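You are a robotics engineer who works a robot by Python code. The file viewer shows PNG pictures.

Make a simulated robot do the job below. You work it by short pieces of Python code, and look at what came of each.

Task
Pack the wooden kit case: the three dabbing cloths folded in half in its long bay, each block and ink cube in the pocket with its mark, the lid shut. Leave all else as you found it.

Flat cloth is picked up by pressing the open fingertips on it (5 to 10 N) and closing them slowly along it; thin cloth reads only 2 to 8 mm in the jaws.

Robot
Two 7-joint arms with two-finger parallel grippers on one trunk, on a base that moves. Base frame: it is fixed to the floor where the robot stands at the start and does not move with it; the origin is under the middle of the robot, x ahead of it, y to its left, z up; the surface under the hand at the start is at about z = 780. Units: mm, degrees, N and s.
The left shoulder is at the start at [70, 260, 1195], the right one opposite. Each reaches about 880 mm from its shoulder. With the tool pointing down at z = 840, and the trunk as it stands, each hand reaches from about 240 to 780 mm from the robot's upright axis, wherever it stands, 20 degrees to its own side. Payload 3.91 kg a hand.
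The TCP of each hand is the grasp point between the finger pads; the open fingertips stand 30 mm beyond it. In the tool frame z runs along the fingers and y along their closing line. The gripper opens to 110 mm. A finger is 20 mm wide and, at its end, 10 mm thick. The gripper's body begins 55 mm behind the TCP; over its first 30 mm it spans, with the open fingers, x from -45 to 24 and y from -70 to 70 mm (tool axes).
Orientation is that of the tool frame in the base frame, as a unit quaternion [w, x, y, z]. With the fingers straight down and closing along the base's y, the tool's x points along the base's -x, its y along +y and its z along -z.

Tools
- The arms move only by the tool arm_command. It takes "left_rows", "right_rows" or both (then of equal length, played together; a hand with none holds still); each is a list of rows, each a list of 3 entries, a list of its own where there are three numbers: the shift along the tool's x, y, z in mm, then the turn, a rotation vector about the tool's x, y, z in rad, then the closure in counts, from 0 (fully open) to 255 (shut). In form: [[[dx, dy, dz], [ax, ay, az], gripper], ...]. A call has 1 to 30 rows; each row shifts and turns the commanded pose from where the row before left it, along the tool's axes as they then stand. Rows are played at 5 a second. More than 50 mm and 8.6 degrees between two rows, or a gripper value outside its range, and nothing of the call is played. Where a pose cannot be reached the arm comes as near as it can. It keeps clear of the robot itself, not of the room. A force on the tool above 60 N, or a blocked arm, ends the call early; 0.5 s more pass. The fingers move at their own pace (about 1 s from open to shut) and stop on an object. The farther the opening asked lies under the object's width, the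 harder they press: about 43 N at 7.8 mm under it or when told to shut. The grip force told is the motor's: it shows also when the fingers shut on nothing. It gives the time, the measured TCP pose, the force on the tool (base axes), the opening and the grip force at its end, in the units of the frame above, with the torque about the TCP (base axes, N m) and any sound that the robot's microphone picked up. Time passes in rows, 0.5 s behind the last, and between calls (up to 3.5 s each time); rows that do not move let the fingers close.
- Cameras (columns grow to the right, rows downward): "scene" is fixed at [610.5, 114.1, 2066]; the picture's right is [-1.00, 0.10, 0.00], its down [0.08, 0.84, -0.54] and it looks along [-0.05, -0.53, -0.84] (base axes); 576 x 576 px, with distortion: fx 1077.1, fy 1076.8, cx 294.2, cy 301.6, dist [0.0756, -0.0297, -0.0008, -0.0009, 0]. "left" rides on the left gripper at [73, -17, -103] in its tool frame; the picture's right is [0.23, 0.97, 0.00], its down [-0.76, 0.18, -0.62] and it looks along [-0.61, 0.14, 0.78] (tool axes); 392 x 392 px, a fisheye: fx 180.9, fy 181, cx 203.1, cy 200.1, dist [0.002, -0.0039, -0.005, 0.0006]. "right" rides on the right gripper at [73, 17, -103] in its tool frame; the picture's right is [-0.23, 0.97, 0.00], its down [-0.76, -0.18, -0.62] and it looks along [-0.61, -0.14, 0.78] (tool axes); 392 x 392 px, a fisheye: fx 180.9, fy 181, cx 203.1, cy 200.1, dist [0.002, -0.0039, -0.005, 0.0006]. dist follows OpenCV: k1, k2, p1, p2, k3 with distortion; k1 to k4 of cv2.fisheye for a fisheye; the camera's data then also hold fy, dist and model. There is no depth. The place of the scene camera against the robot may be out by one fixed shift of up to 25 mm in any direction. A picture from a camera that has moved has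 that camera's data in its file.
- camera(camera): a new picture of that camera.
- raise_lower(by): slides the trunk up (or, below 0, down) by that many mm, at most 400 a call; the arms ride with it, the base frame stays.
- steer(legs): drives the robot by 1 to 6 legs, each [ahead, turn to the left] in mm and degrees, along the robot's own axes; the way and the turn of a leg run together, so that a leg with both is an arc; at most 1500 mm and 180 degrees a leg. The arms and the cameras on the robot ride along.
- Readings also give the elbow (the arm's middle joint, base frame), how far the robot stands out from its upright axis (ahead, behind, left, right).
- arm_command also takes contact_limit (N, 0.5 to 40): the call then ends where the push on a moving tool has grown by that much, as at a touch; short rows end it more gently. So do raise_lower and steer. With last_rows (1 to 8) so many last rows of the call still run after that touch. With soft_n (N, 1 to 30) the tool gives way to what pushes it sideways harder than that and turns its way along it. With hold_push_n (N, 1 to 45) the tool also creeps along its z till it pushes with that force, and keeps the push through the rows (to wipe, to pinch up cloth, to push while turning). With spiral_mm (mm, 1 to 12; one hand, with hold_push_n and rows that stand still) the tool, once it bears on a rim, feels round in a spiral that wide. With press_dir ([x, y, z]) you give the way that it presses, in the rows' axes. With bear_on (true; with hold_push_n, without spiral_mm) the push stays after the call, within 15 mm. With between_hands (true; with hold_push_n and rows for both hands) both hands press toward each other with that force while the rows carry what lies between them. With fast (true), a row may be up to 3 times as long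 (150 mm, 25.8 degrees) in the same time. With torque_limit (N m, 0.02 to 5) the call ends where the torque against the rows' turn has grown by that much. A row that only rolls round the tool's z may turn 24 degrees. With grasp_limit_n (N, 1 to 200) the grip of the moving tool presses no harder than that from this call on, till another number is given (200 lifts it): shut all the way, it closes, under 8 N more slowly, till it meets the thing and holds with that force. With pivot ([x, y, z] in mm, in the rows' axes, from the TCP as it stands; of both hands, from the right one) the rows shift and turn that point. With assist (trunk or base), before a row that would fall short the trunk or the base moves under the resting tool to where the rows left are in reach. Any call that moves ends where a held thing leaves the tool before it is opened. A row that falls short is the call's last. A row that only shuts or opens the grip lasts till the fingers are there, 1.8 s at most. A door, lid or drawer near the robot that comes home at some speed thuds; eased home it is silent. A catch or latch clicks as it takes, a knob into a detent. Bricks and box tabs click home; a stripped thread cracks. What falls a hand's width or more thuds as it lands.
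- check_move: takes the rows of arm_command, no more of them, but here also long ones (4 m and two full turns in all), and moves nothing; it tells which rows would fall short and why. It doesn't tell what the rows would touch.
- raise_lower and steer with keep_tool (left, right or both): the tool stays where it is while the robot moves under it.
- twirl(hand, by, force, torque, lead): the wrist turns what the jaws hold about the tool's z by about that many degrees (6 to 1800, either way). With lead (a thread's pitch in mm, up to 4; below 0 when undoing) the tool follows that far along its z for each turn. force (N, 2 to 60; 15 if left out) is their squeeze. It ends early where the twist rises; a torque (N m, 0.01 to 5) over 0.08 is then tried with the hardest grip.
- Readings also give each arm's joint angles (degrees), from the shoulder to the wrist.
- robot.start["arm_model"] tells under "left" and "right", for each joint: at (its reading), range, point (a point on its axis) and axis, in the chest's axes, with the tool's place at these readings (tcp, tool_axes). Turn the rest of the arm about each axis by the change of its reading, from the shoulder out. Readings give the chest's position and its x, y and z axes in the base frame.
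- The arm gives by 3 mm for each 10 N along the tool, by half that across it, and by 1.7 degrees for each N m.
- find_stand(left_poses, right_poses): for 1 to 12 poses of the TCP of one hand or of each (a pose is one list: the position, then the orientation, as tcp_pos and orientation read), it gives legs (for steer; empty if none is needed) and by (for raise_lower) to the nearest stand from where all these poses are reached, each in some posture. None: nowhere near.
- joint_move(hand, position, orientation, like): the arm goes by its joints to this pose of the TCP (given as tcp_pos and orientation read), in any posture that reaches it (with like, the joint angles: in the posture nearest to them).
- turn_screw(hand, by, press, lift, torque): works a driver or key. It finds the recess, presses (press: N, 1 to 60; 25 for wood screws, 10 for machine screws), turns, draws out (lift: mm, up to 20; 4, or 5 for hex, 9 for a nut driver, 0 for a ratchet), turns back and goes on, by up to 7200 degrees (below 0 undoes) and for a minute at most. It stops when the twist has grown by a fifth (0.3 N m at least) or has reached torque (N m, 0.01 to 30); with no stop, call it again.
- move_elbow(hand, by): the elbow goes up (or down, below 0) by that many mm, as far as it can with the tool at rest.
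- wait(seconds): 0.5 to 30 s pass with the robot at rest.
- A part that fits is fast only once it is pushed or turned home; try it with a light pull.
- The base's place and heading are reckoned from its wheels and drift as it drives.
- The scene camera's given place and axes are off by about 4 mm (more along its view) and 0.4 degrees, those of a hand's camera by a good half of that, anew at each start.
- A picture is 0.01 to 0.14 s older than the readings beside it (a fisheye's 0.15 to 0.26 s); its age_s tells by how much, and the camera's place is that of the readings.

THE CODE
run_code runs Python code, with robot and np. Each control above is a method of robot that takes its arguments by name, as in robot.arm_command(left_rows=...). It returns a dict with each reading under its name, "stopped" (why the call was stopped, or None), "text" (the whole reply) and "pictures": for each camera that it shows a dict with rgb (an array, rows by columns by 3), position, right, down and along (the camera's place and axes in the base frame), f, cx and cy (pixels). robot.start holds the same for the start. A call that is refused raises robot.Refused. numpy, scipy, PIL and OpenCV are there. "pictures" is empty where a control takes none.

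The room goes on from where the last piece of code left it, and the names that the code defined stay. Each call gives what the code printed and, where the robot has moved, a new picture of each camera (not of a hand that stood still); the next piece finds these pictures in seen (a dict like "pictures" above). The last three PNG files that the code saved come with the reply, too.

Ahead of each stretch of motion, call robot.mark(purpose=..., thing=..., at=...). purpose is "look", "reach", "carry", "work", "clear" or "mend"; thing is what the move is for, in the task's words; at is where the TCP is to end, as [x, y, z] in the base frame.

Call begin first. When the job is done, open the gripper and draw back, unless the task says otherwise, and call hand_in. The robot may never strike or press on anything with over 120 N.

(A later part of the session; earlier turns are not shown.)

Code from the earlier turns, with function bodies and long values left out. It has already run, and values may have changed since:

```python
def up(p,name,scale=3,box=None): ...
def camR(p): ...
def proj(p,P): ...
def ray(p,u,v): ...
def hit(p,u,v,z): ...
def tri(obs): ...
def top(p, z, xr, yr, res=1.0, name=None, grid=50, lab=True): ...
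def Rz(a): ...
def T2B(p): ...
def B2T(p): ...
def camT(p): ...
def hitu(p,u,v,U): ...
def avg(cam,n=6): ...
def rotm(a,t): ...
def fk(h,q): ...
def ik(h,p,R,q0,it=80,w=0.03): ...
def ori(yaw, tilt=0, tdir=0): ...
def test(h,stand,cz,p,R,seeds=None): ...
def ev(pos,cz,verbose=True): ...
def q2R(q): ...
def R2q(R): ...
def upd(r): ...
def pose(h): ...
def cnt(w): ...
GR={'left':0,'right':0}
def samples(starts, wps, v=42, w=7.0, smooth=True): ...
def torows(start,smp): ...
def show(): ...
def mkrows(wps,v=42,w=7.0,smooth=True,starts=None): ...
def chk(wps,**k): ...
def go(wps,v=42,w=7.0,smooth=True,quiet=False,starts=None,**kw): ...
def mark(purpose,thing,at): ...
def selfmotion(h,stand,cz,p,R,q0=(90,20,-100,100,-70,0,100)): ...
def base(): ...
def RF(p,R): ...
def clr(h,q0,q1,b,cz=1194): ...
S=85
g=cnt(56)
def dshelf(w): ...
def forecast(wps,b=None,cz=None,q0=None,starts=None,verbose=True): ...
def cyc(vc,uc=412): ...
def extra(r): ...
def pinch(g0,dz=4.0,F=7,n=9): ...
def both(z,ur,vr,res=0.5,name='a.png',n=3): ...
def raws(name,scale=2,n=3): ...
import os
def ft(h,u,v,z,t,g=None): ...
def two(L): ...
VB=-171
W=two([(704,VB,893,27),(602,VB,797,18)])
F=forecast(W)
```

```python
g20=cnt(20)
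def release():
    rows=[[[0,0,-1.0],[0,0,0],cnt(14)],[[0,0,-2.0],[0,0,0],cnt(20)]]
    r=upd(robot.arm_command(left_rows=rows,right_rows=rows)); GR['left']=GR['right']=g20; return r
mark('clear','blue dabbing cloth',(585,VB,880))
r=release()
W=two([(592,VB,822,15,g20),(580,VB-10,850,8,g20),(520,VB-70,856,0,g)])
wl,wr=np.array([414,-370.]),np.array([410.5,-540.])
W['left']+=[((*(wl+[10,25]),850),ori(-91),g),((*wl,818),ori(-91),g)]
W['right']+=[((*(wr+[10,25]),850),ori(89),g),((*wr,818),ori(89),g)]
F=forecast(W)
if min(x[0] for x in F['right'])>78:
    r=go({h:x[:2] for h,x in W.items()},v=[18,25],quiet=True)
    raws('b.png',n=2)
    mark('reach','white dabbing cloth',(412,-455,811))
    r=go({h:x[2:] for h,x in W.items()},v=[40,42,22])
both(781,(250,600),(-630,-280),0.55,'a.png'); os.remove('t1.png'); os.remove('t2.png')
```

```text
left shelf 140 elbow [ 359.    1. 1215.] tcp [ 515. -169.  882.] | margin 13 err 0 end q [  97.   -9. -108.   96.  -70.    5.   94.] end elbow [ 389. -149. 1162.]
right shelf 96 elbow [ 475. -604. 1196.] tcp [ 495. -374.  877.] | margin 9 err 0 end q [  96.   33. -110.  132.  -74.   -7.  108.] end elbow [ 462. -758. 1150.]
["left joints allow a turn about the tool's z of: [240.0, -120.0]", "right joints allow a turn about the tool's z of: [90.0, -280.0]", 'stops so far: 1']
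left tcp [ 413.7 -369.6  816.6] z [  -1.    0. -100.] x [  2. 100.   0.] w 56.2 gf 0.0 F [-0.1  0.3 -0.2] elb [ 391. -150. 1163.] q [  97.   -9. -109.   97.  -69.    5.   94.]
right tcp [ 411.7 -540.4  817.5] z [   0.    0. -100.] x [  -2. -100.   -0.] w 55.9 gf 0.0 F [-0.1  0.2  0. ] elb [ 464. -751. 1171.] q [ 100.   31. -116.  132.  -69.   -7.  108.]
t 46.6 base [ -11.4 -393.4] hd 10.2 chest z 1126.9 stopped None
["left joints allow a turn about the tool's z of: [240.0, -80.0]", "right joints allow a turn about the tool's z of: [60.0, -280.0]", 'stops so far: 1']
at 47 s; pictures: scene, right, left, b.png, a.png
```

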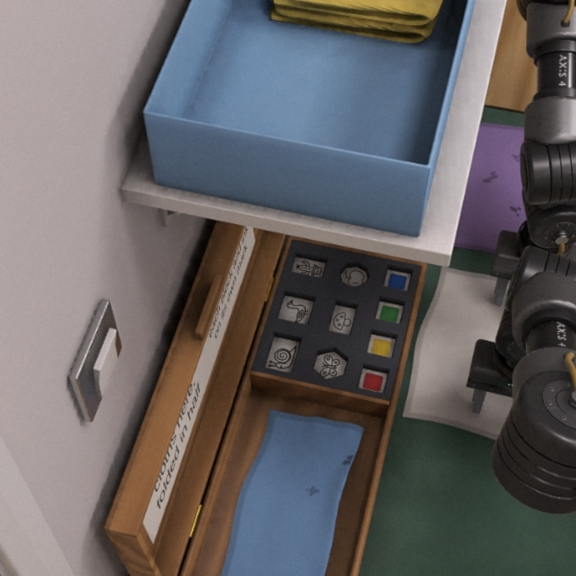

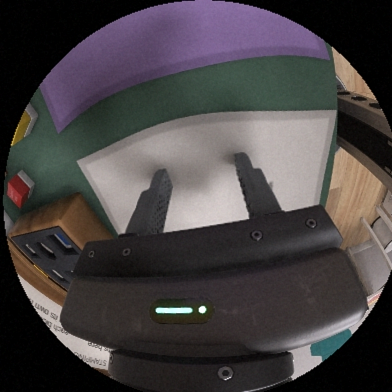

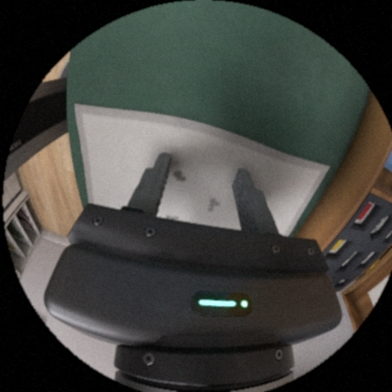

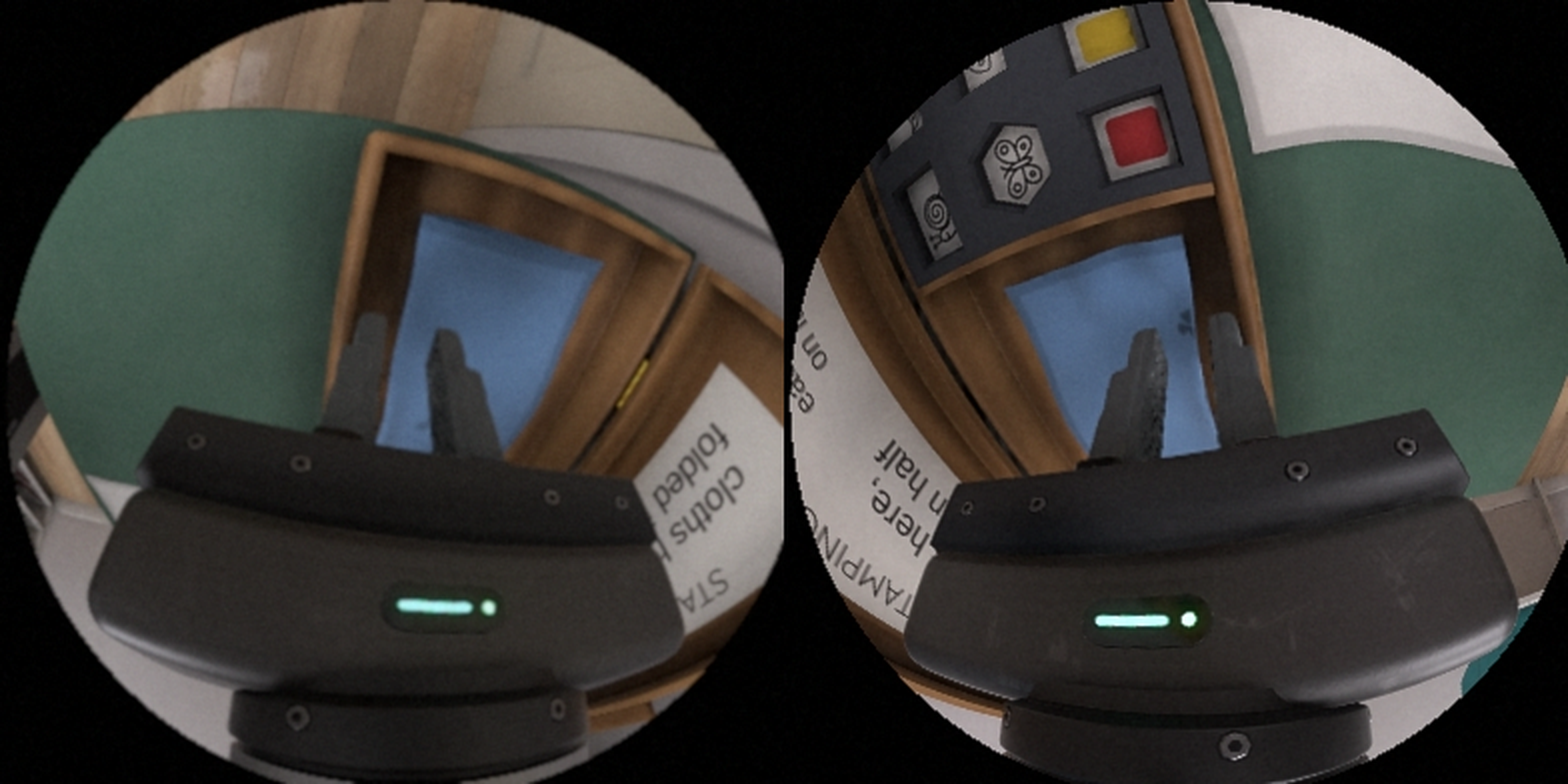

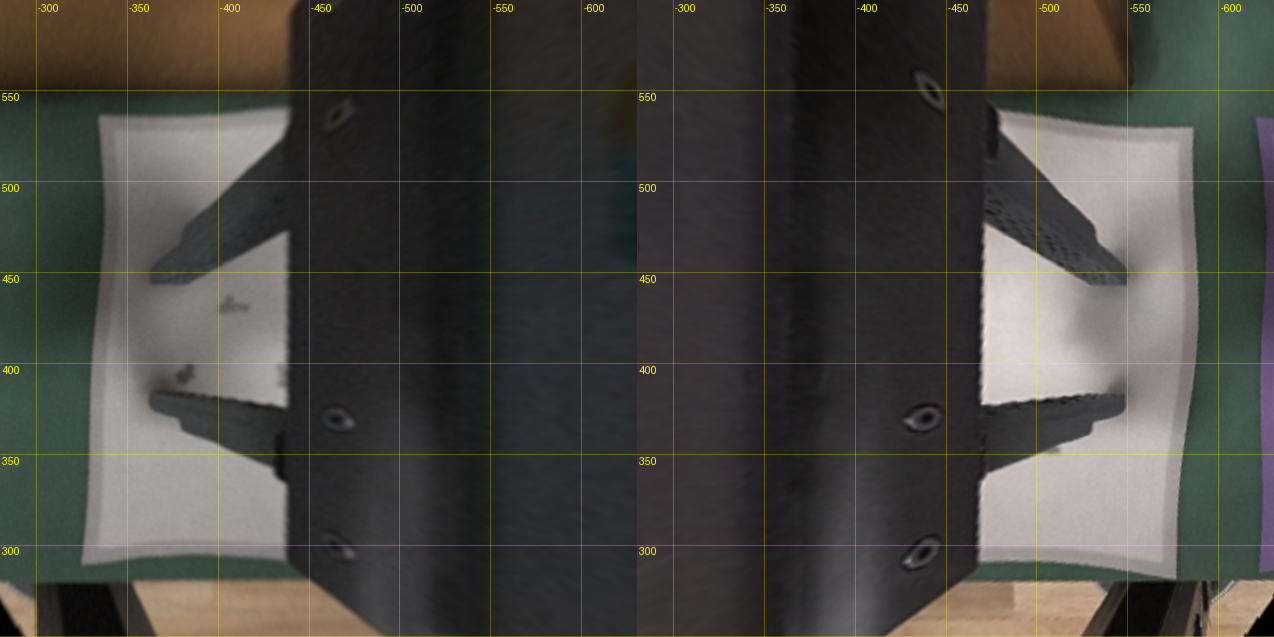

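```python
def pinch(g0,dl=(0,0,4.0),dr=(0,0,4.0),F=7,n=9):
    rest=[[[0,0,0],[0,0,0],g0]]*3+[[[0,0,0],[0,0,0],int(round(x))] for x in np.linspace(g0,255,n+1)[1:]]
    r=upd(robot.arm_command(left_rows=[[list(dl),[0,0,0],g0]]+rest,right_rows=[[list(dr),[0,0,0],g0]]+rest,hold_push_n=F)); GR['left']=GR['right']=255; show(); extra(r); return r
mark('work','white dabbing cloth',(412,-455,811))
r=pinch(g,(0,0,4.0),(0,3.5,4.0))
both(781,(250,600),(-630,-280),0.55,'a.png'); os.remove('t1.png'); os.remove('t2.png')
for L in ([(412,-455,890,0),(430,-300,897,8),(490,-200,936,18),(590,VB,940,30),(660,VB,934,30),(722,VB,912,28)],
          [(412,-450,885,0),(420,-240,893,0),(490,-180,936,18),(590,VB,940,30),(660,VB,934,30),(722,VB,912,28)],
          [(412,-450,885,0),(480,-240,893,10),(520,-180,936,22),(590,VB,940,30),(660,VB,934,30),(722,VB,912,28)]):
    F=forecast(two(L))
```

```text
left tcp [ 414.6 -370.   811.6] z [   0.    0. -100.] x [  2. 100.   0.] w 2.2 gf 38.9 F [ 2.4 -1.   7.5] elb [ 391. -150. 1159.] q [  96.   -9. -109.   96.  -69.    4.   94.]
right tcp [ 407.4 -540.3  811.2] z [  -0.    0. -100.] x [  -2. -100.   -0.] w 1.9 gf 42.9 F [ 0.4 -0.4  6. ] elb [ 466. -749. 1165.] q [  99.   31. -116.  132.  -69.   -8.  108.]
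t 52.4 base [ -11.4 -393.4] hd 10.2 chest z 1126.9 stopped None
['stops so far: 1']
left shelf 159 elbow [ 376. -119. 1233.] tcp [ 414. -348.  914.] | margin 9 err 0 end q [ 102.   13. -112.   57.  -58.    4.   38.] end elbow [ 364.   -2. 1196.]
right shelf 71 elbow [ 457. -659. 1264.] tcp [ 421. -443.  924.] | margin 3 err 0 end q [ 103.  -20. -131.   34.  -62.   18.   73.] end elbow [ 413. -426. 1188.]
left shelf 156 elbow [ 338.   33. 1240.] tcp [ 421. -185.  923.] | margin 9 err 0 end q [ 102.   13. -112.   57.  -58.    4.   38.] end elbow [ 364.   -2. 1196.]
right shelf 70 elbow [ 460. -618. 1256.] tcp [ 417. -394.  920.] | margin 3 err 0 end q [ 104.  -20. -132.   35.  -61.   19.   74.] end elbow [ 413. -426. 1190.]
left shelf 144 elbow [ 343.   21. 1240.] tcp [ 463. -193.  921.] | margin 10 err 0 end q [ 103.   13. -113.   57.  -57.    5.   38.] end elbow [ 364.   -3. 1199.]
right shelf 69 elbow [ 460. -624. 1257.] tcp [ 452. -402.  920.] | margin 3 err 0 end q [ 103.  -20. -130.   34.  -62.   18.   73.] end elbow [ 413. -426. 1188.]
at 52 s; pictures: scene, right, left, a.png
```

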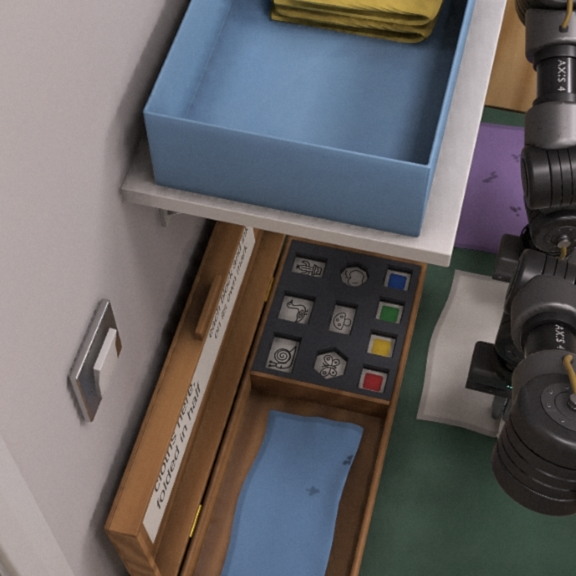

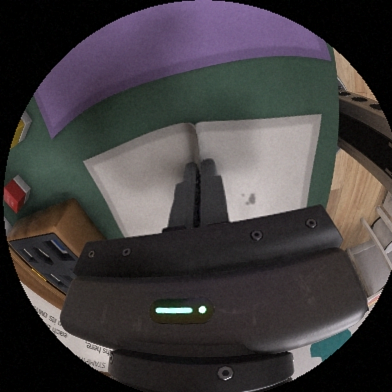

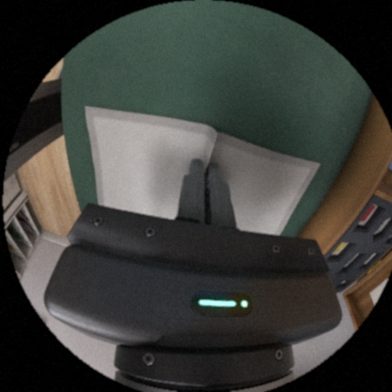

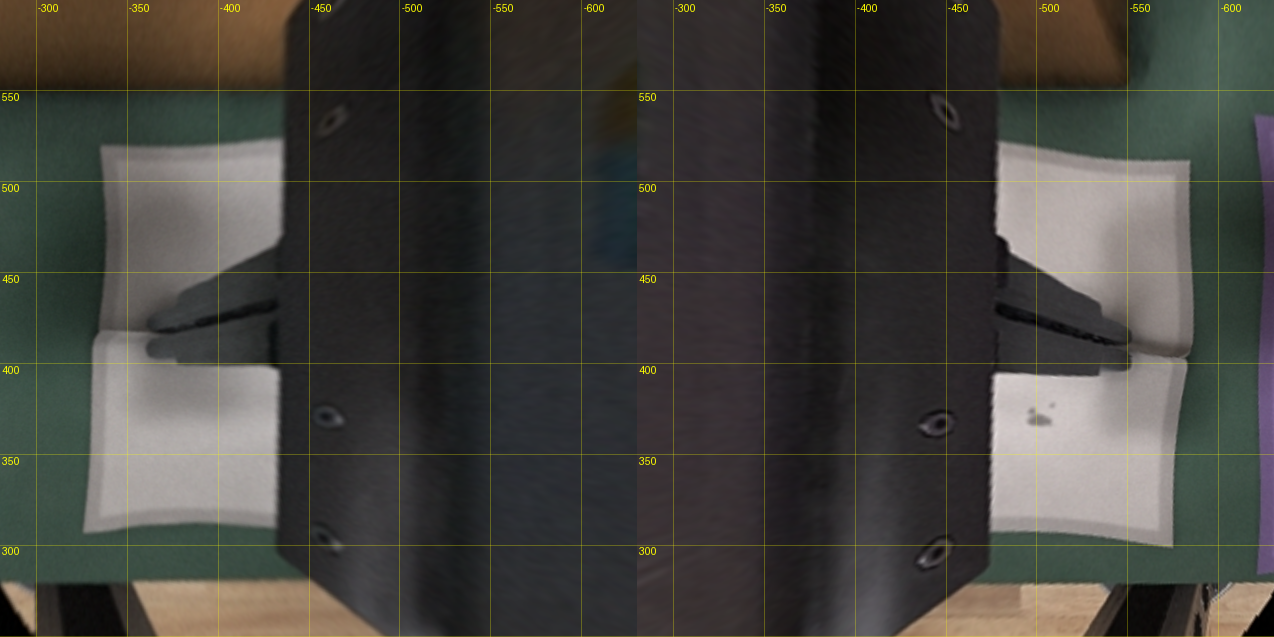

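```python
W=two([(412,-445,835,0),(414,-300,868,0),(430,-200,905,6),(490,-178,938,18),(590,VB,941,30),(660,VB,936,30),(724,VB,914,28)])
F=forecast(W)
mark('carry','white dabbing cloth',(660,VB,825))
if min(x[0] for x in F['right'])>76:
    r=go(W,v=[20,28,28,28,26,26,26],w=6)
raws('b.png')
```

```text
left shelf 159 elbow [ 324.   66. 1226.] tcp [631. -86. 961.] | margin 10 err 0 end q [ 103.   13. -113.   56.  -57.    5.   38.] end elbow [ 364.   -5. 1198.]
right shelf 73 elbow [ 465. -603. 1238.] tcp [ 415. -384.  900.] | margin 2 err 0 end q [ 104.  -21. -132.   33.  -61.   19.   73.] end elbow [ 411. -423. 1188.]
at 52 s; pictures: b.png
```

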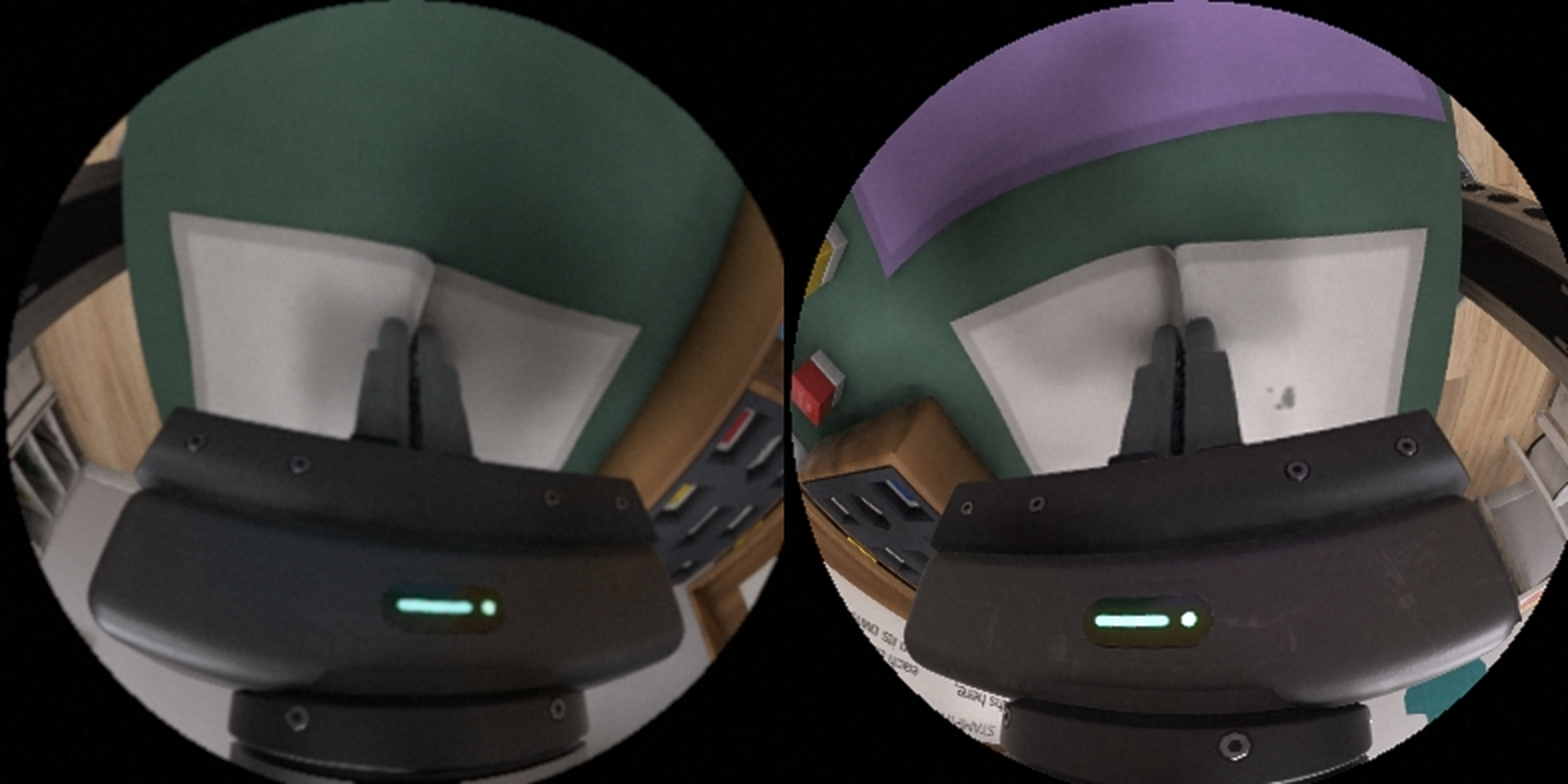

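```python
W=two([(411,-455,884,0),(408,-240,890,0),(480,-178,936,18),(590,VB,941,30),(660,VB,936,30),(724,VB,914,28)])
F=forecast(W)
mark('carry','white dabbing cloth',(660,VB,825))
if min(x[0] for x in F['right'])>68:
    r=go(W,v=[22,32,30,28,26,26],w=6)
raws('b.png')
```

```text
left shelf 159 elbow [ 324.   68. 1222.] tcp [629. -86. 961.] | margin 9 err 0 end q [ 102.   13. -111.   55.  -58.    4.   37.] end elbow [ 365.   -5. 1196.]
right shelf 70 elbow [ 460. -654. 1255.] tcp [ 410. -434.  917.] | margin 2 err 0 end q [ 104.  -21. -133.   34.  -61.   20.   74.] end elbow [ 411. -424. 1189.]
left tcp [708.4 -85.5 937.3] z [ 47.   1. -88.] x [  0. 100.   1.] w 2.2 gf 39.7 F [-0.   0.3 -0.2] elb [ 365.   -6. 1207.] q [ 104.   13. -117.   58.  -54.    6.   41.]
right tcp [ 709.6 -255.2  937.3] z [ 47.   0. -88.] x [   0. -100.   -0.] w 1.9 gf 43.3 F [-0.1 -0.   0.3] elb [ 411. -421. 1179.] q [ 102.  -21. -128.   30.  -64.   16.   68.]
t 58.1 base [ -11.5 -393.4] hd 10.2 chest z 1128.3 stopped None
["left joints allow a turn about the tool's z of: [230.0, -350.0]", "right joints allow a turn about the tool's z of: [120.0, -260.0]", 'stops so far: 1']
at 59 s; pictures: scene, right, left, b.png
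```

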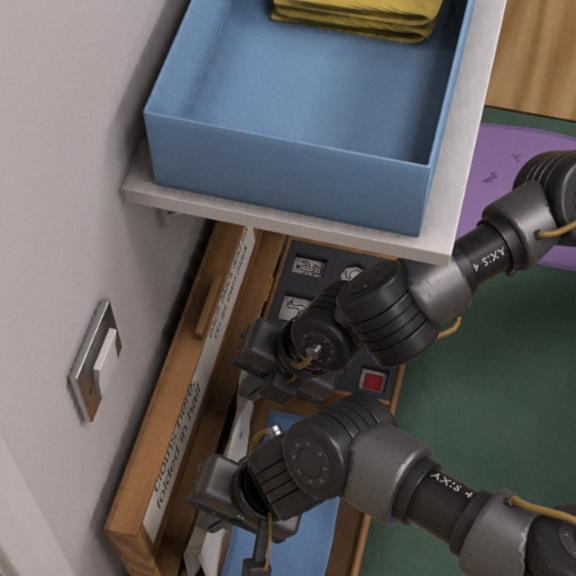

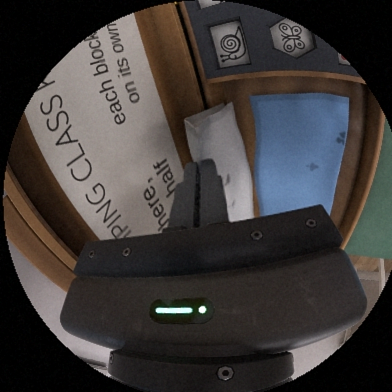

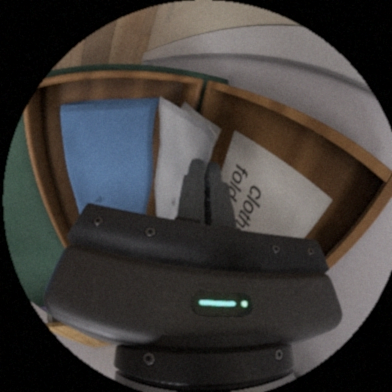

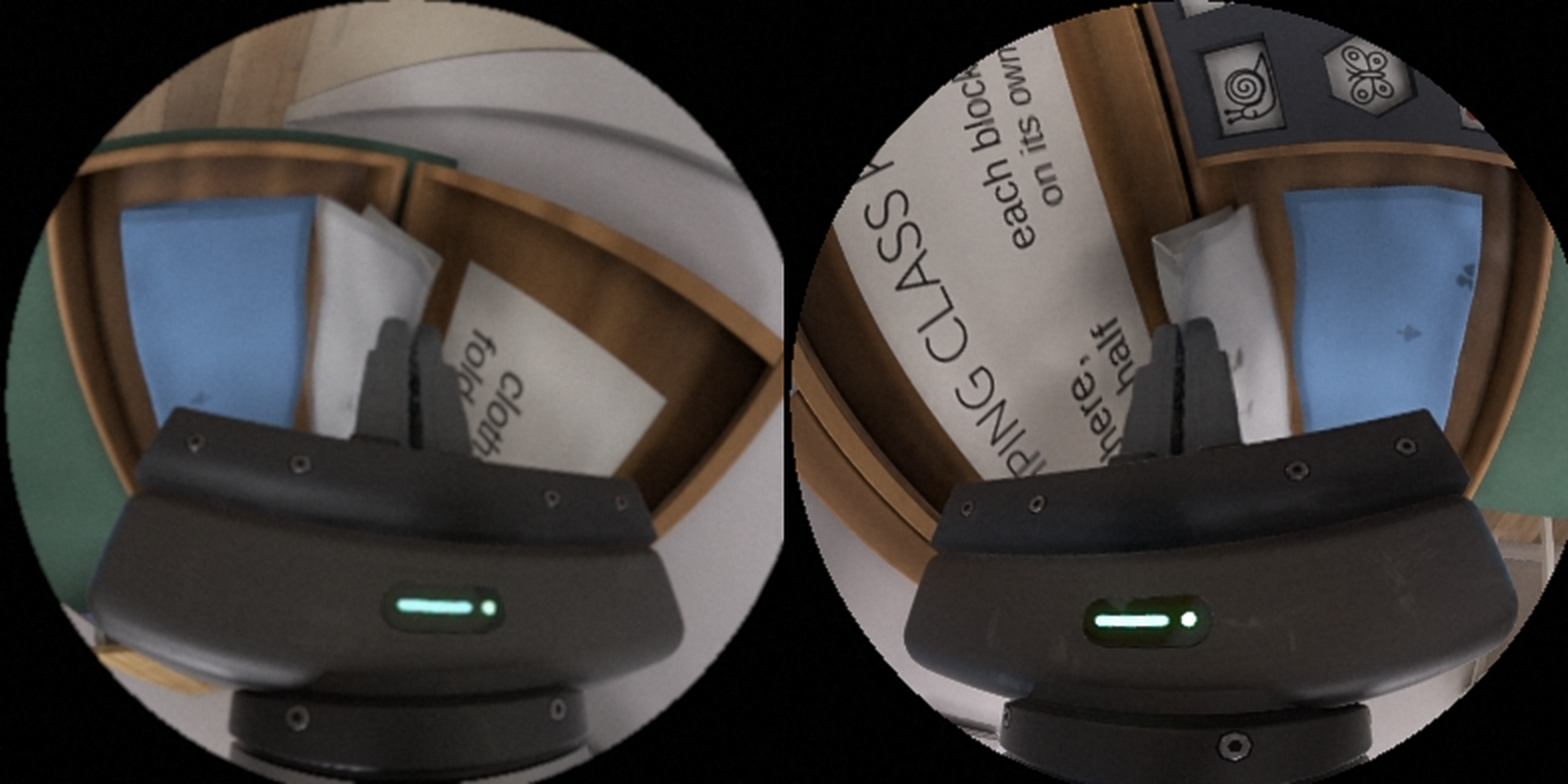

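```python
W=two([(706,VB,903,27),(601,VB,801,18)])
mark('carry','white dabbing cloth',(593,VB,829))
r=go(W,v=14,w=5)
both(795,(520,820),(-420,20),0.55,'a.png'); os.remove('t1.png'); os.remove('t2.png')
def arc(b,L,a):
    th=np.radians(b[2]); a_=np.radians(a)
    if abs(a)<1e-6: return np.array([b[0]+L*np.cos(th),b[1]+L*np.sin(th),b[2]])
    R=L/a_; return np.array([b[0]+R*(np.sin(th+a_)-np.sin(th)),b[1]-R*(np.cos(th+a_)-np.cos(th)),b[2]+a])
for leg in ((-50,-40),(-50,-46),(0,-40),(-30,-34)):
    b2=arc(base(),*leg); print(leg,b2)
    st={'left':(np.array([414,-747+S,811.]),ori(-90)),'right':(np.array([414,-747-S,811.]),ori(90))}
    forecast(two([(414,-747,892,0)]),b=b2,starts=st,q0={'left':[96,0,-109,96,-69,4,120],'right':[96,10,-109,80,-69,4,40]})
```

```text
left tcp [592.  -87.  830.5] z [ 31.  -1. -95.] x [ -0. 100.  -1.] w 2.2 gf 39.0 F [0.2 0.4 0.2] elb [ 344.   57. 1168.] q [  99.   23. -117.   85.  -56.   -4.   52.]
right tcp [ 591.8 -255.6  829.2] z [ 31.  -0. -95.] x [   0. -100.    0.] w 1.9 gf 43.0 F [-0.2 -0.1  0.1] elb [ 443. -469. 1152.] q [  96.  -12. -114.   62.  -69.   -1.   86.]
t 63.4 base [ -11.4 -393.4] hd 10.2 chest z 1128.0 stopped None
["left joints allow a turn about the tool's z of: [240.0, -130.0]", "right joints allow a turn about the tool's z of: [90.0, -280.0]", 'stops so far: 1']
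(-50, -40) [ -59.7 -385.   -29.8]
left shelf 122 elbow [ 416. -424. 1226.] tcp [ 414. -662.  922.] | margin 8 err 0 end q [ 107.   -4. -108.   75.  -76.   21.  109.] end elbow [ 416. -424. 1226.]
right shelf 156 elbow [ 176. -856. 1215.] tcp [ 414. -832.  922.] | margin 5 err 0 end q [ 105.    9. -113.   64.  -79.   22.   24.] end elbow [ 176. -856. 1215.]
(-50, -46) [ -58.9 -382.6  -35.8]
left shelf 94 elbow [ 446. -428. 1229.] tcp [ 414. -662.  922.] | margin 8 err 0 end q [ 107.    4. -107.   84.  -76.   18.  115.] end elbow [ 446. -428. 1229.]
right shelf 156 elbow [ 172. -812. 1207.] tcp [ 414. -832.  922.] | margin 6 err 0 end q [ 104.   -3. -116.   49.  -78.   28.   16.] end elbow [ 172. -812. 1207.]
(0, -40) [ -11.4 -393.4  -29.8]
left shelf 79 elbow [ 464. -431. 1228.] tcp [ 414. -662.  922.] | margin 7 err 0 end q [ 107.   -4. -104.   85.  -77.   18.  119.] end elbow [ 464. -431. 1228.]
right shelf 155 elbow [ 189. -905. 1220.] tcp [ 414. -832.  922.] | margin 5 err 0 end q [ 106.   17. -108.   82.  -79.   17.   34.] end elbow [ 189. -905. 1220.]
(-30, -34) [ -40.8 -389.9  -23.8]
left shelf 134 elbow [ 403. -423. 1224.] tcp [ 414. -662.  922.] | margin 8 err 0 end q [ 107.  -13. -107.   70.  -76.   22.  107.] end elbow [ 403. -423. 1224.]
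right shelf 154 elbow [ 189. -906. 1219.] tcp [ 414. -832.  922.] | margin 5 err 0 end q [ 106.   23. -110.   82.  -79.   17.   34.] end elbow [ 189. -906. 1219.]
at 63 s; pictures: scene, right, left, a.png
```

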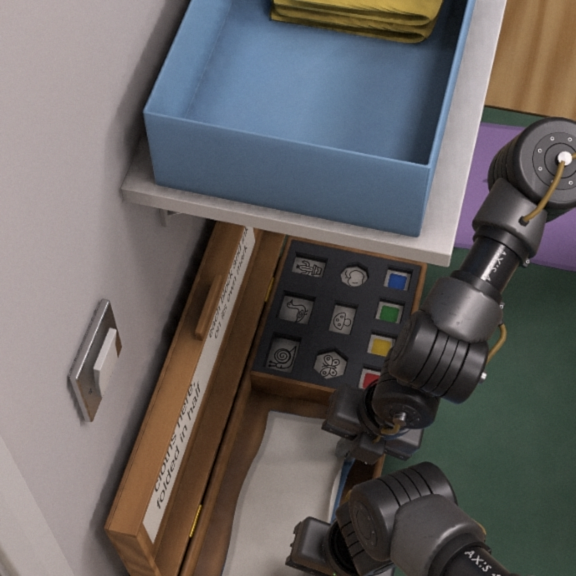

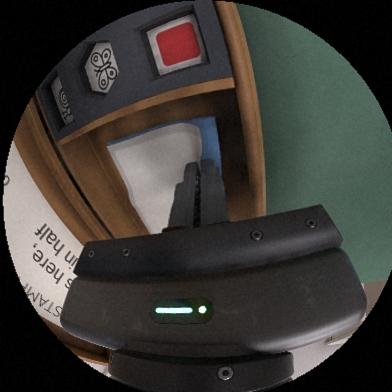

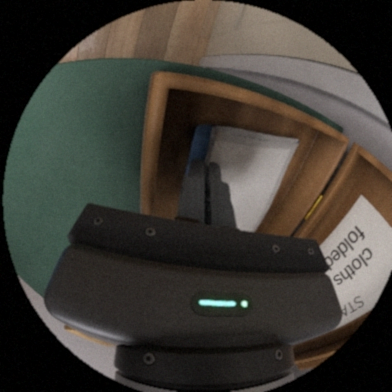

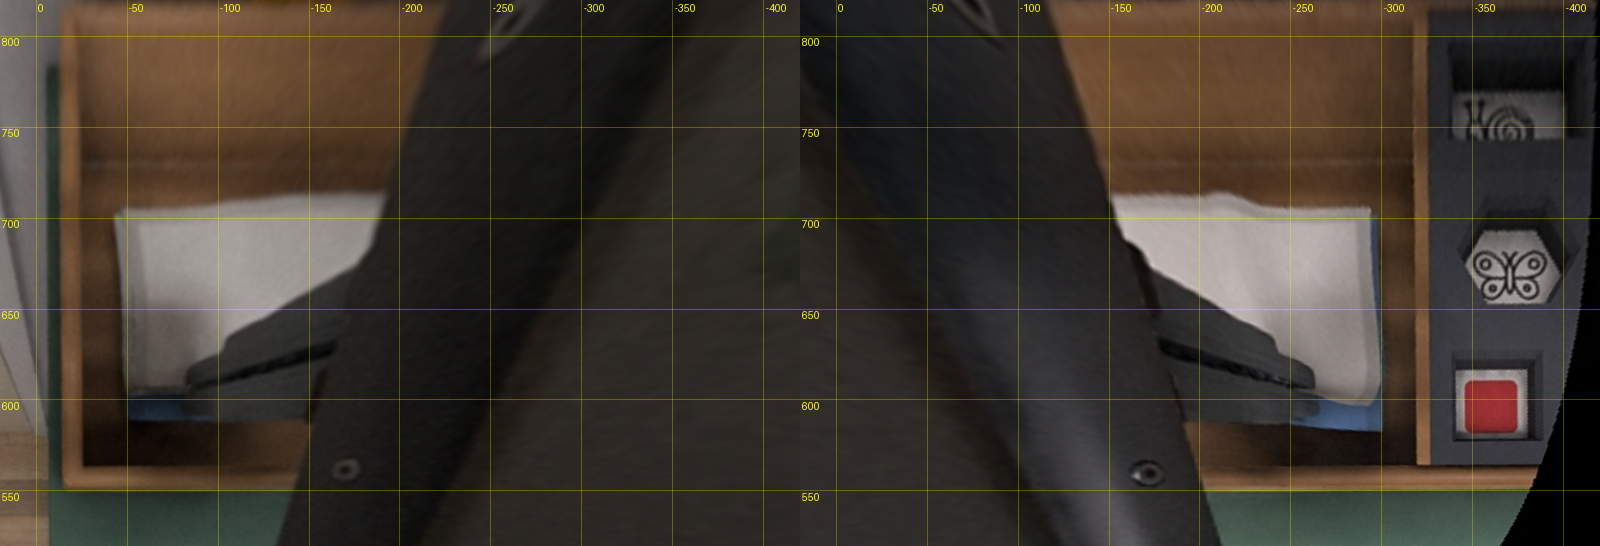

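```python
def rebase(p,R,bfrom,bto):
    D=Rz(np.radians(bto[2]-bfrom[2])); return D@(np.array(p,float)-[bfrom[0],bfrom[1],0])+[bto[0],bto[1],0], D@R
B1=base(); LEG=(-40,-38); b2=arc(B1,*LEG); print(b2)
mark('clear','white dabbing cloth',(585,VB,880))
W=two([(592,VB,824,15,g20),(582,VB-10,852,8,g20)])
for h,sg in (('left',1),('right',-1)):
    p,R=rebase((414,-747+sg*S,880),ori(-90*sg),b2,B1); W[h].append((p,R,g)); print(p)
F=forecast(W); print(chk(W))
if min(x[0] for x in F['right'])>76:
    r=release()
    r=go(W,v=[18,25,40])
    if not r['stopped']:
        mark('reach','purple dabbing cloth',(414,-747,880))
        r=upd(robot.steer(legs=[list(LEG)])); show(); extra(r)
both(781,(250,600),(-920,-570),0.55,'a.png'); os.remove('t1.png'); os.remove('t2.png')
```

```text
[ -50.3 -387.4  -27.8]
[ 523.5 -324.   880. ]
[ 628.1 -457.9  880. ]
left shelf 133 elbow [ 376.  -45. 1195.] tcp [ 550. -214.  881.] | margin 5 err 0 end q [  99.   -7. -103.   72.  -79.   13.  107.] end elbow [ 387. -132. 1181.]
right shelf 85 elbow [ 474. -632. 1211.] tcp [ 628. -458.  880.] | margin 11 err 0 end q [ 105.   13. -120.   74.  -68.   21.   33.] end elbow [ 474. -632. 1211.]
every row is in reach
left tcp [ 523.7 -324.2  880.3] z [  -0.    0. -100.] x [-62.  78.   0.] w 56.2 gf 0.0 F [-0.1  0.5  0.2] elb [ 383. -139. 1212.] q [ 105.   -7. -114.   76.  -68.   20.  113.]
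right tcp [ 628.2 -458.   880.5] z [   0.   -0. -100.] x [ 62. -79.   0.] w 55.9 gf 0.1 F [-0.5  0.1  0. ] elb [ 473. -630. 1221.] q [ 107.   12. -124.   75.  -65.   23.   35.]
t 66.9 base [ -11.5 -393.4] hd 10.2 chest z 1128.1 stopped None
["left joints allow a turn about the tool's z of: [300.0, -60.0]", "right joints allow a turn about the tool's z of: [140.0, -220.0]", 'stops so far: 1']
left tcp [ 419.1 -656.1  880. ] z [   0.    0. -100.] x [ -1. 100.   0.] w 56.2 gf 0.1 F [-0.   0.3 -0.2] elb [ 420. -424. 1212.] q [ 105.   -8. -114.   76.  -69.   20.  113.]
right tcp [ 421.2 -825.7  880. ] z [   0.    0. -100.] x [   1. -100.   -0.] w 55.9 gf 0.1 F [-0.2  0.2  0. ] elb [ 193. -869. 1220.] q [ 107.   12. -124.   75.  -64.   23.   35.]
t 69.5 base [ -46.5 -392.3] hd -27.2 chest z 1127.8 stopped None
['stops so far: 1']
at 70 s; pictures: scene, right, left, a.png
```

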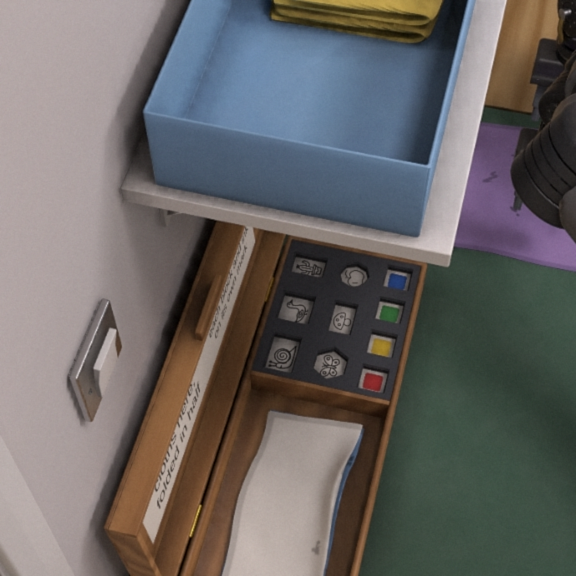

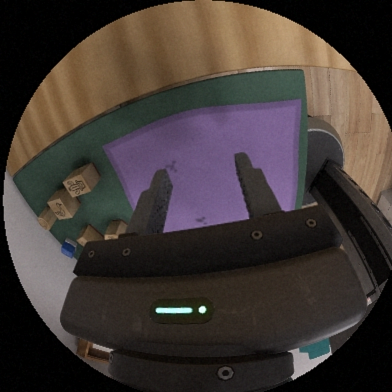

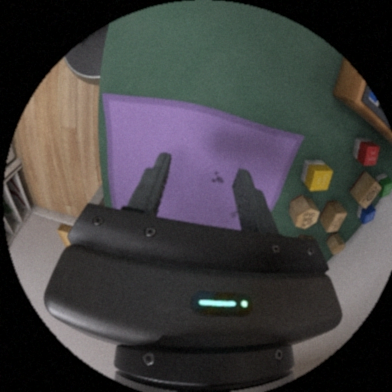

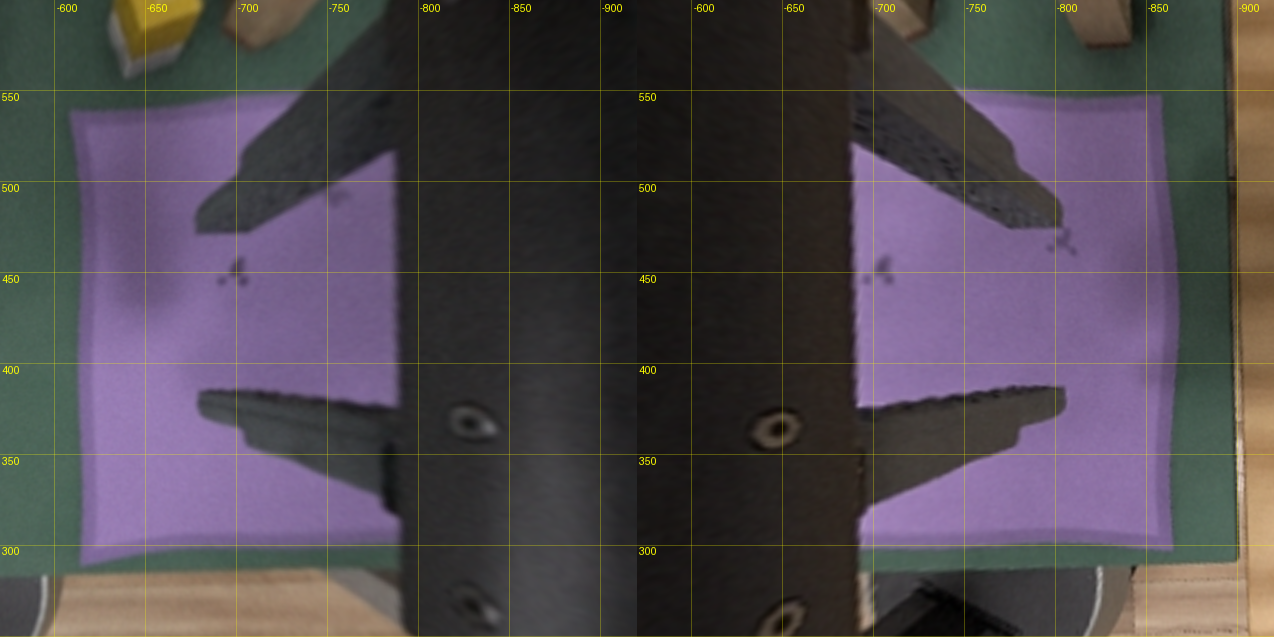

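```python
mark('reach','purple dabbing cloth',(419,-738,811))
r=upd(robot.raise_lower(by=-50))
W={'left':[((416,-653,817),ori(-88),g)],'right':[((422.5,-823,817),ori(92),g)]}
r=go(W,v=8,smooth=False)
mark('work','purple dabbing cloth',(419,-738,811))
r=pinch(g)
both(781,(250,600),(-920,-570),0.55,'a.png'); os.remove('t1.png'); os.remove('t2.png')
def pair(L):
    out={'left':[],'right':[]}
    for u,v,z,yaw,t,*gg in L:
        for h,sg in (('left',1),('right',-1)):
            R=Rz(np.radians(yaw))@ori(-90*sg,t); p=np.array([u,v,z],float)+Rz(np.radians(yaw))@[0,sg*S,0]-30*R[:,2]
            out[h].append((p,R,gg[0] if gg else None))
    return out
b=base(); c=Rz(np.radians(b[2]))@[455,-65,0]+[b[0],b[1],0]; print(c)
W1=pair([(419,-738,885,2,0),(c[0],c[1],898,b[2]+5,0)]); F=forecast(W1); print(chk(W1))
qe={h:F[h][-1][5] for h in F}
for f in np.linspace(0,1,5):
    bb=arc(b,14*f,40*f); print(bb,[round(dshelf(rebase(F[h][-1][3],np.eye(3),b,bb)[0])) for h in F])
st={h:rebase(W1[h][-1][0],W1[h][-1][1],b,bb) for h in W1}
W2=pair([(450,-210,910,4,10),(500,-178,938,0,20),(590,VB,944,0,32),(660,VB,938,0,33),(709,VB,915,0,33),(600,VB,805,0,18)])
F2=forecast(W2,b=bb,q0=qe,starts=st)
```

```text
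left tcp [ 415.9 -653.2  816.6] z [   0.    0. -100.] x [ -3. 100.   0.] w 56.2 gf 0.2 F [-0.1  0.1 -0.1] elb [ 423. -423. 1152.] q [ 104.   -7. -113.   77.  -69.   18.  114.]
right tcp [ 422.5 -823.1  816.1] z [   0.    0. -100.] x [   3. -100.   -0.] w 55.9 gf 0.1 F [-0.4 -0.1  0.2] elb [ 196. -868. 1161.] q [ 106.   12. -124.   75.  -64.   22.   35.]
t 71.6 base [ -46.5 -392.3] hd -27.2 chest z 1076.7 stopped None
["left joints allow a turn about the tool's z of: [310.0, -60.0]", "right joints allow a turn about the tool's z of: [140.0, -220.0]", 'stops so far: 1']
left tcp [ 414.1 -652.9  811.7] z [  -0.    0. -100.] x [ -3. 100.   0.] w 5.5 gf 5.5 F [-3.8  1.5  7.3] elb [ 423. -425. 1146.] q [ 103.   -7. -113.   77.  -69.   18.  114.]
right tcp [ 422.9 -821.9  811.2] z [   0.    0. -100.] x [   4. -100.   -0.] w 2.2 gf 38.3 F [1.3 1.7 6.1] elb [ 198. -868. 1155.] q [ 105.   12. -124.   74.  -64.   22.   34.]
t 80.8 base [ -46.5 -392.3] hd -27.2 chest z 1076.8 stopped None
['stops so far: 1']
[ 328.5 -658.1    0. ]
left shelf 97 elbow [ 436. -354. 1242.] tcp [ 361. -579.  928.] | margin 10 err 0 end q [ 117.    4. -102.  106.  -72.   23.  108.] end elbow [ 436. -354. 1242.]
right shelf 177 elbow [ 176. -869. 1220.] tcp [ 411. -815.  909.] | margin 9 err 0 end q [ 118.   22. -106.  116.  -75.   21.   87.] end elbow [ 132. -907. 1237.]
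every row is in reach
[ -46.5 -392.3  -27.2] [97, 397]
[ -43.3 -393.6  -17.2] [107, 307]
[ -39.9 -394.4   -7.2] [132, 226]
[ -36.4 -394.5    2.8] [192, 156]
[ -32.9 -394.    12.8] [270, 100]
left shelf 162 elbow [ 294.   35. 1212.] tcp [638. -86. 961.] | margin 12 err 0 end q [ 104.   16. -118.   76.  -58.    5.   50.] end elbow [ 315.   33. 1151.]
right shelf 98 elbow [ 435. -638. 1241.] tcp [ 451. -400.  931.] | margin 7 err 0 end q [ 104.   -9. -119.   65.  -67.    7.   89.] end elbow [ 427. -468. 1152.]
at 81 s; pictures: scene, right, left, a.png
```

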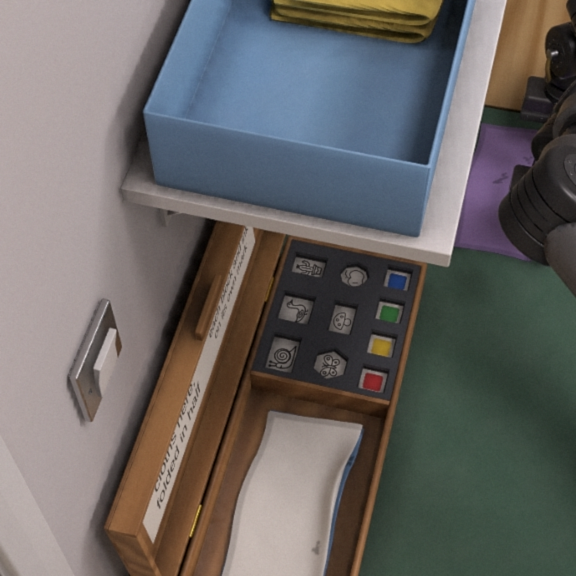

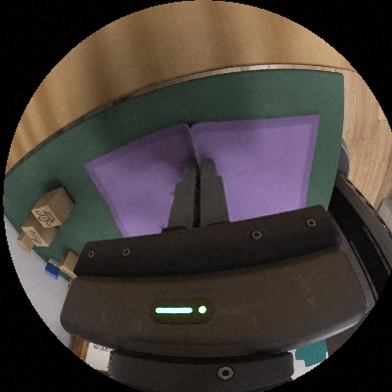

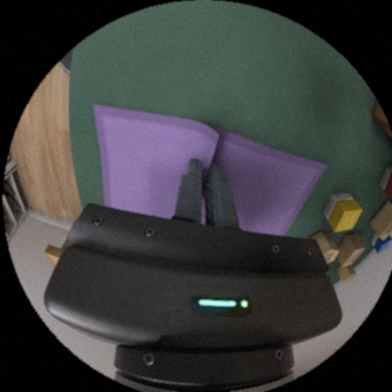

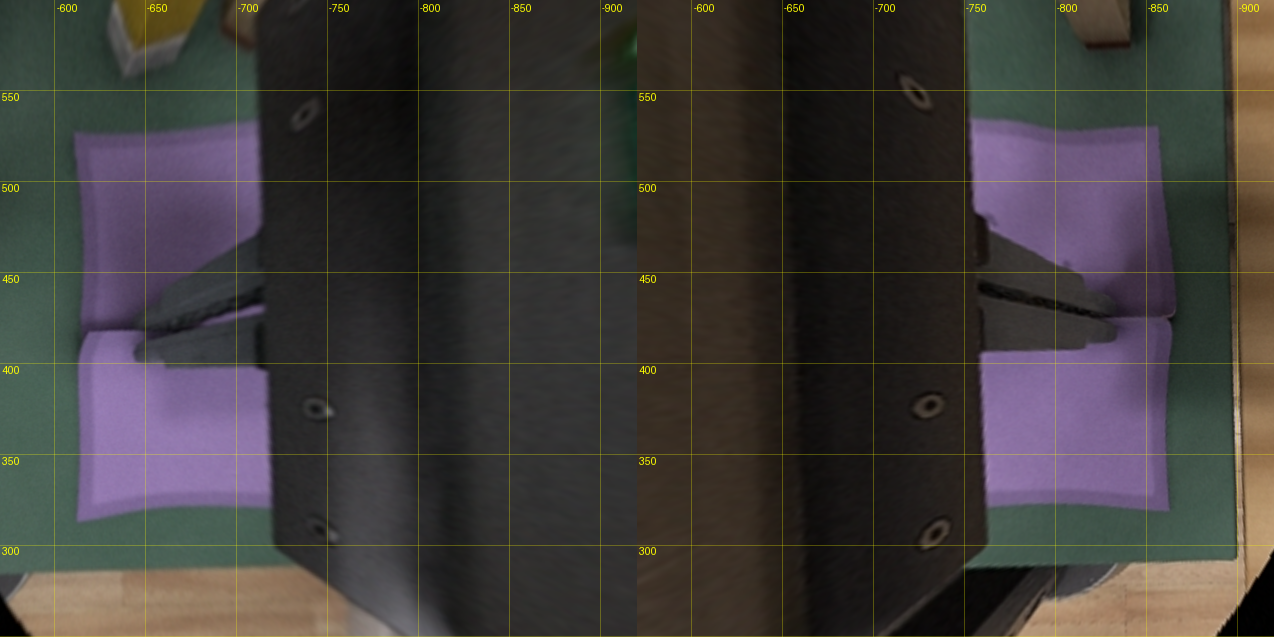

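```python
r=upd(robot.wait(seconds=0.5)); show()
L,R_=both(781,(280,560),(-890,-590),0.4,'a.png'); os.remove('t1.png'); os.remove('t2.png')
```

```text
left tcp [ 414.1 -652.9  811.7] z [  -0.    0. -100.] x [ -3. 100.   0.] w 5.5 gf 5.3 F [-3.5  1.3  6.6] elb [ 423. -425. 1147.] q [ 103.   -7. -113.   77.  -69.   18.  114.]
right tcp [ 423.  -821.8  811.2] z [   0.    0. -100.] x [   4. -100.   -0.] w 2.2 gf 37.7 F [0.8 1.7 6.2] elb [ 198. -868. 1156.] q [ 105.   12. -124.   74.  -64.   22.   34.]
t 81.3 base [ -46.5 -392.3] hd -27.2 chest z 1076.7 stopped None
at 81 s; pictures: scene, a.png
```

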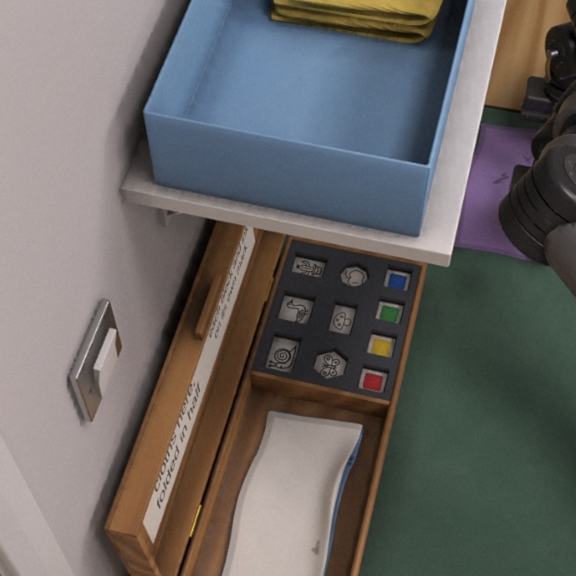

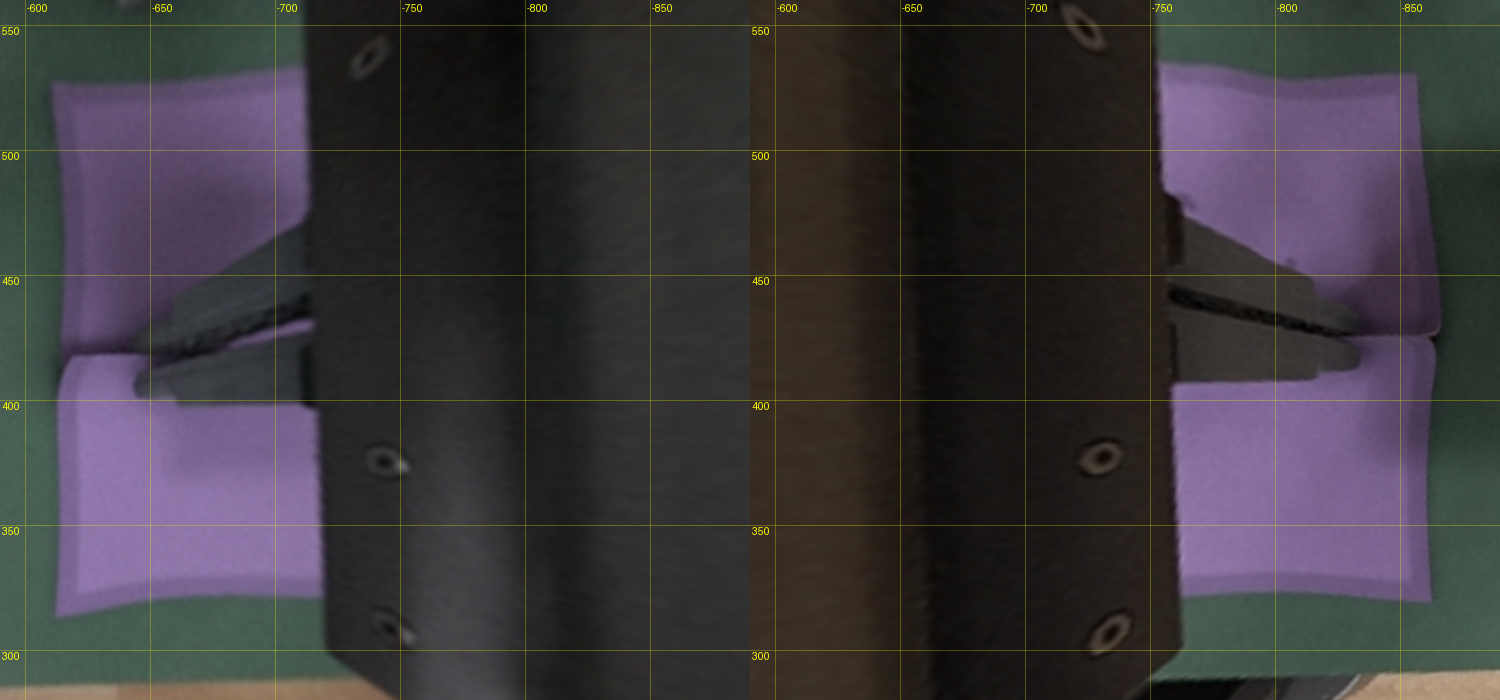

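```python
r=upd(robot.arm_command(left_rows=[[[0,0,0],[0,0,0],255]]*2)); show(); extra(r)
L,R_=both(781,(280,560),(-890,-590),0.4,'a.png'); os.remove('t1.png'); os.remove('t2.png')
```

```text
left tcp [ 414.1 -652.9  811.7] z [  -0.    0. -100.] x [ -3. 100.   0.] w 5.5 gf 5.5 F [-3.7  1.4  6.6] elb [ 423. -425. 1147.] q [ 103.   -7. -113.   77.  -69.   18.  114.]
right tcp [ 423.  -821.8  811.2] z [   0.    0. -100.] x [   4. -100.   -0.] w 2.2 gf 37.8 F [0.9 1.7 6.4] elb [ 198. -868. 1156.] q [ 105.   12. -124.   74.  -64.   22.   34.]
t 81.8 base [ -46.5 -392.3] hd -27.2 chest z 1076.8 stopped None
['stops so far: 1']
at 82 s; pictures: scene, a.png
```

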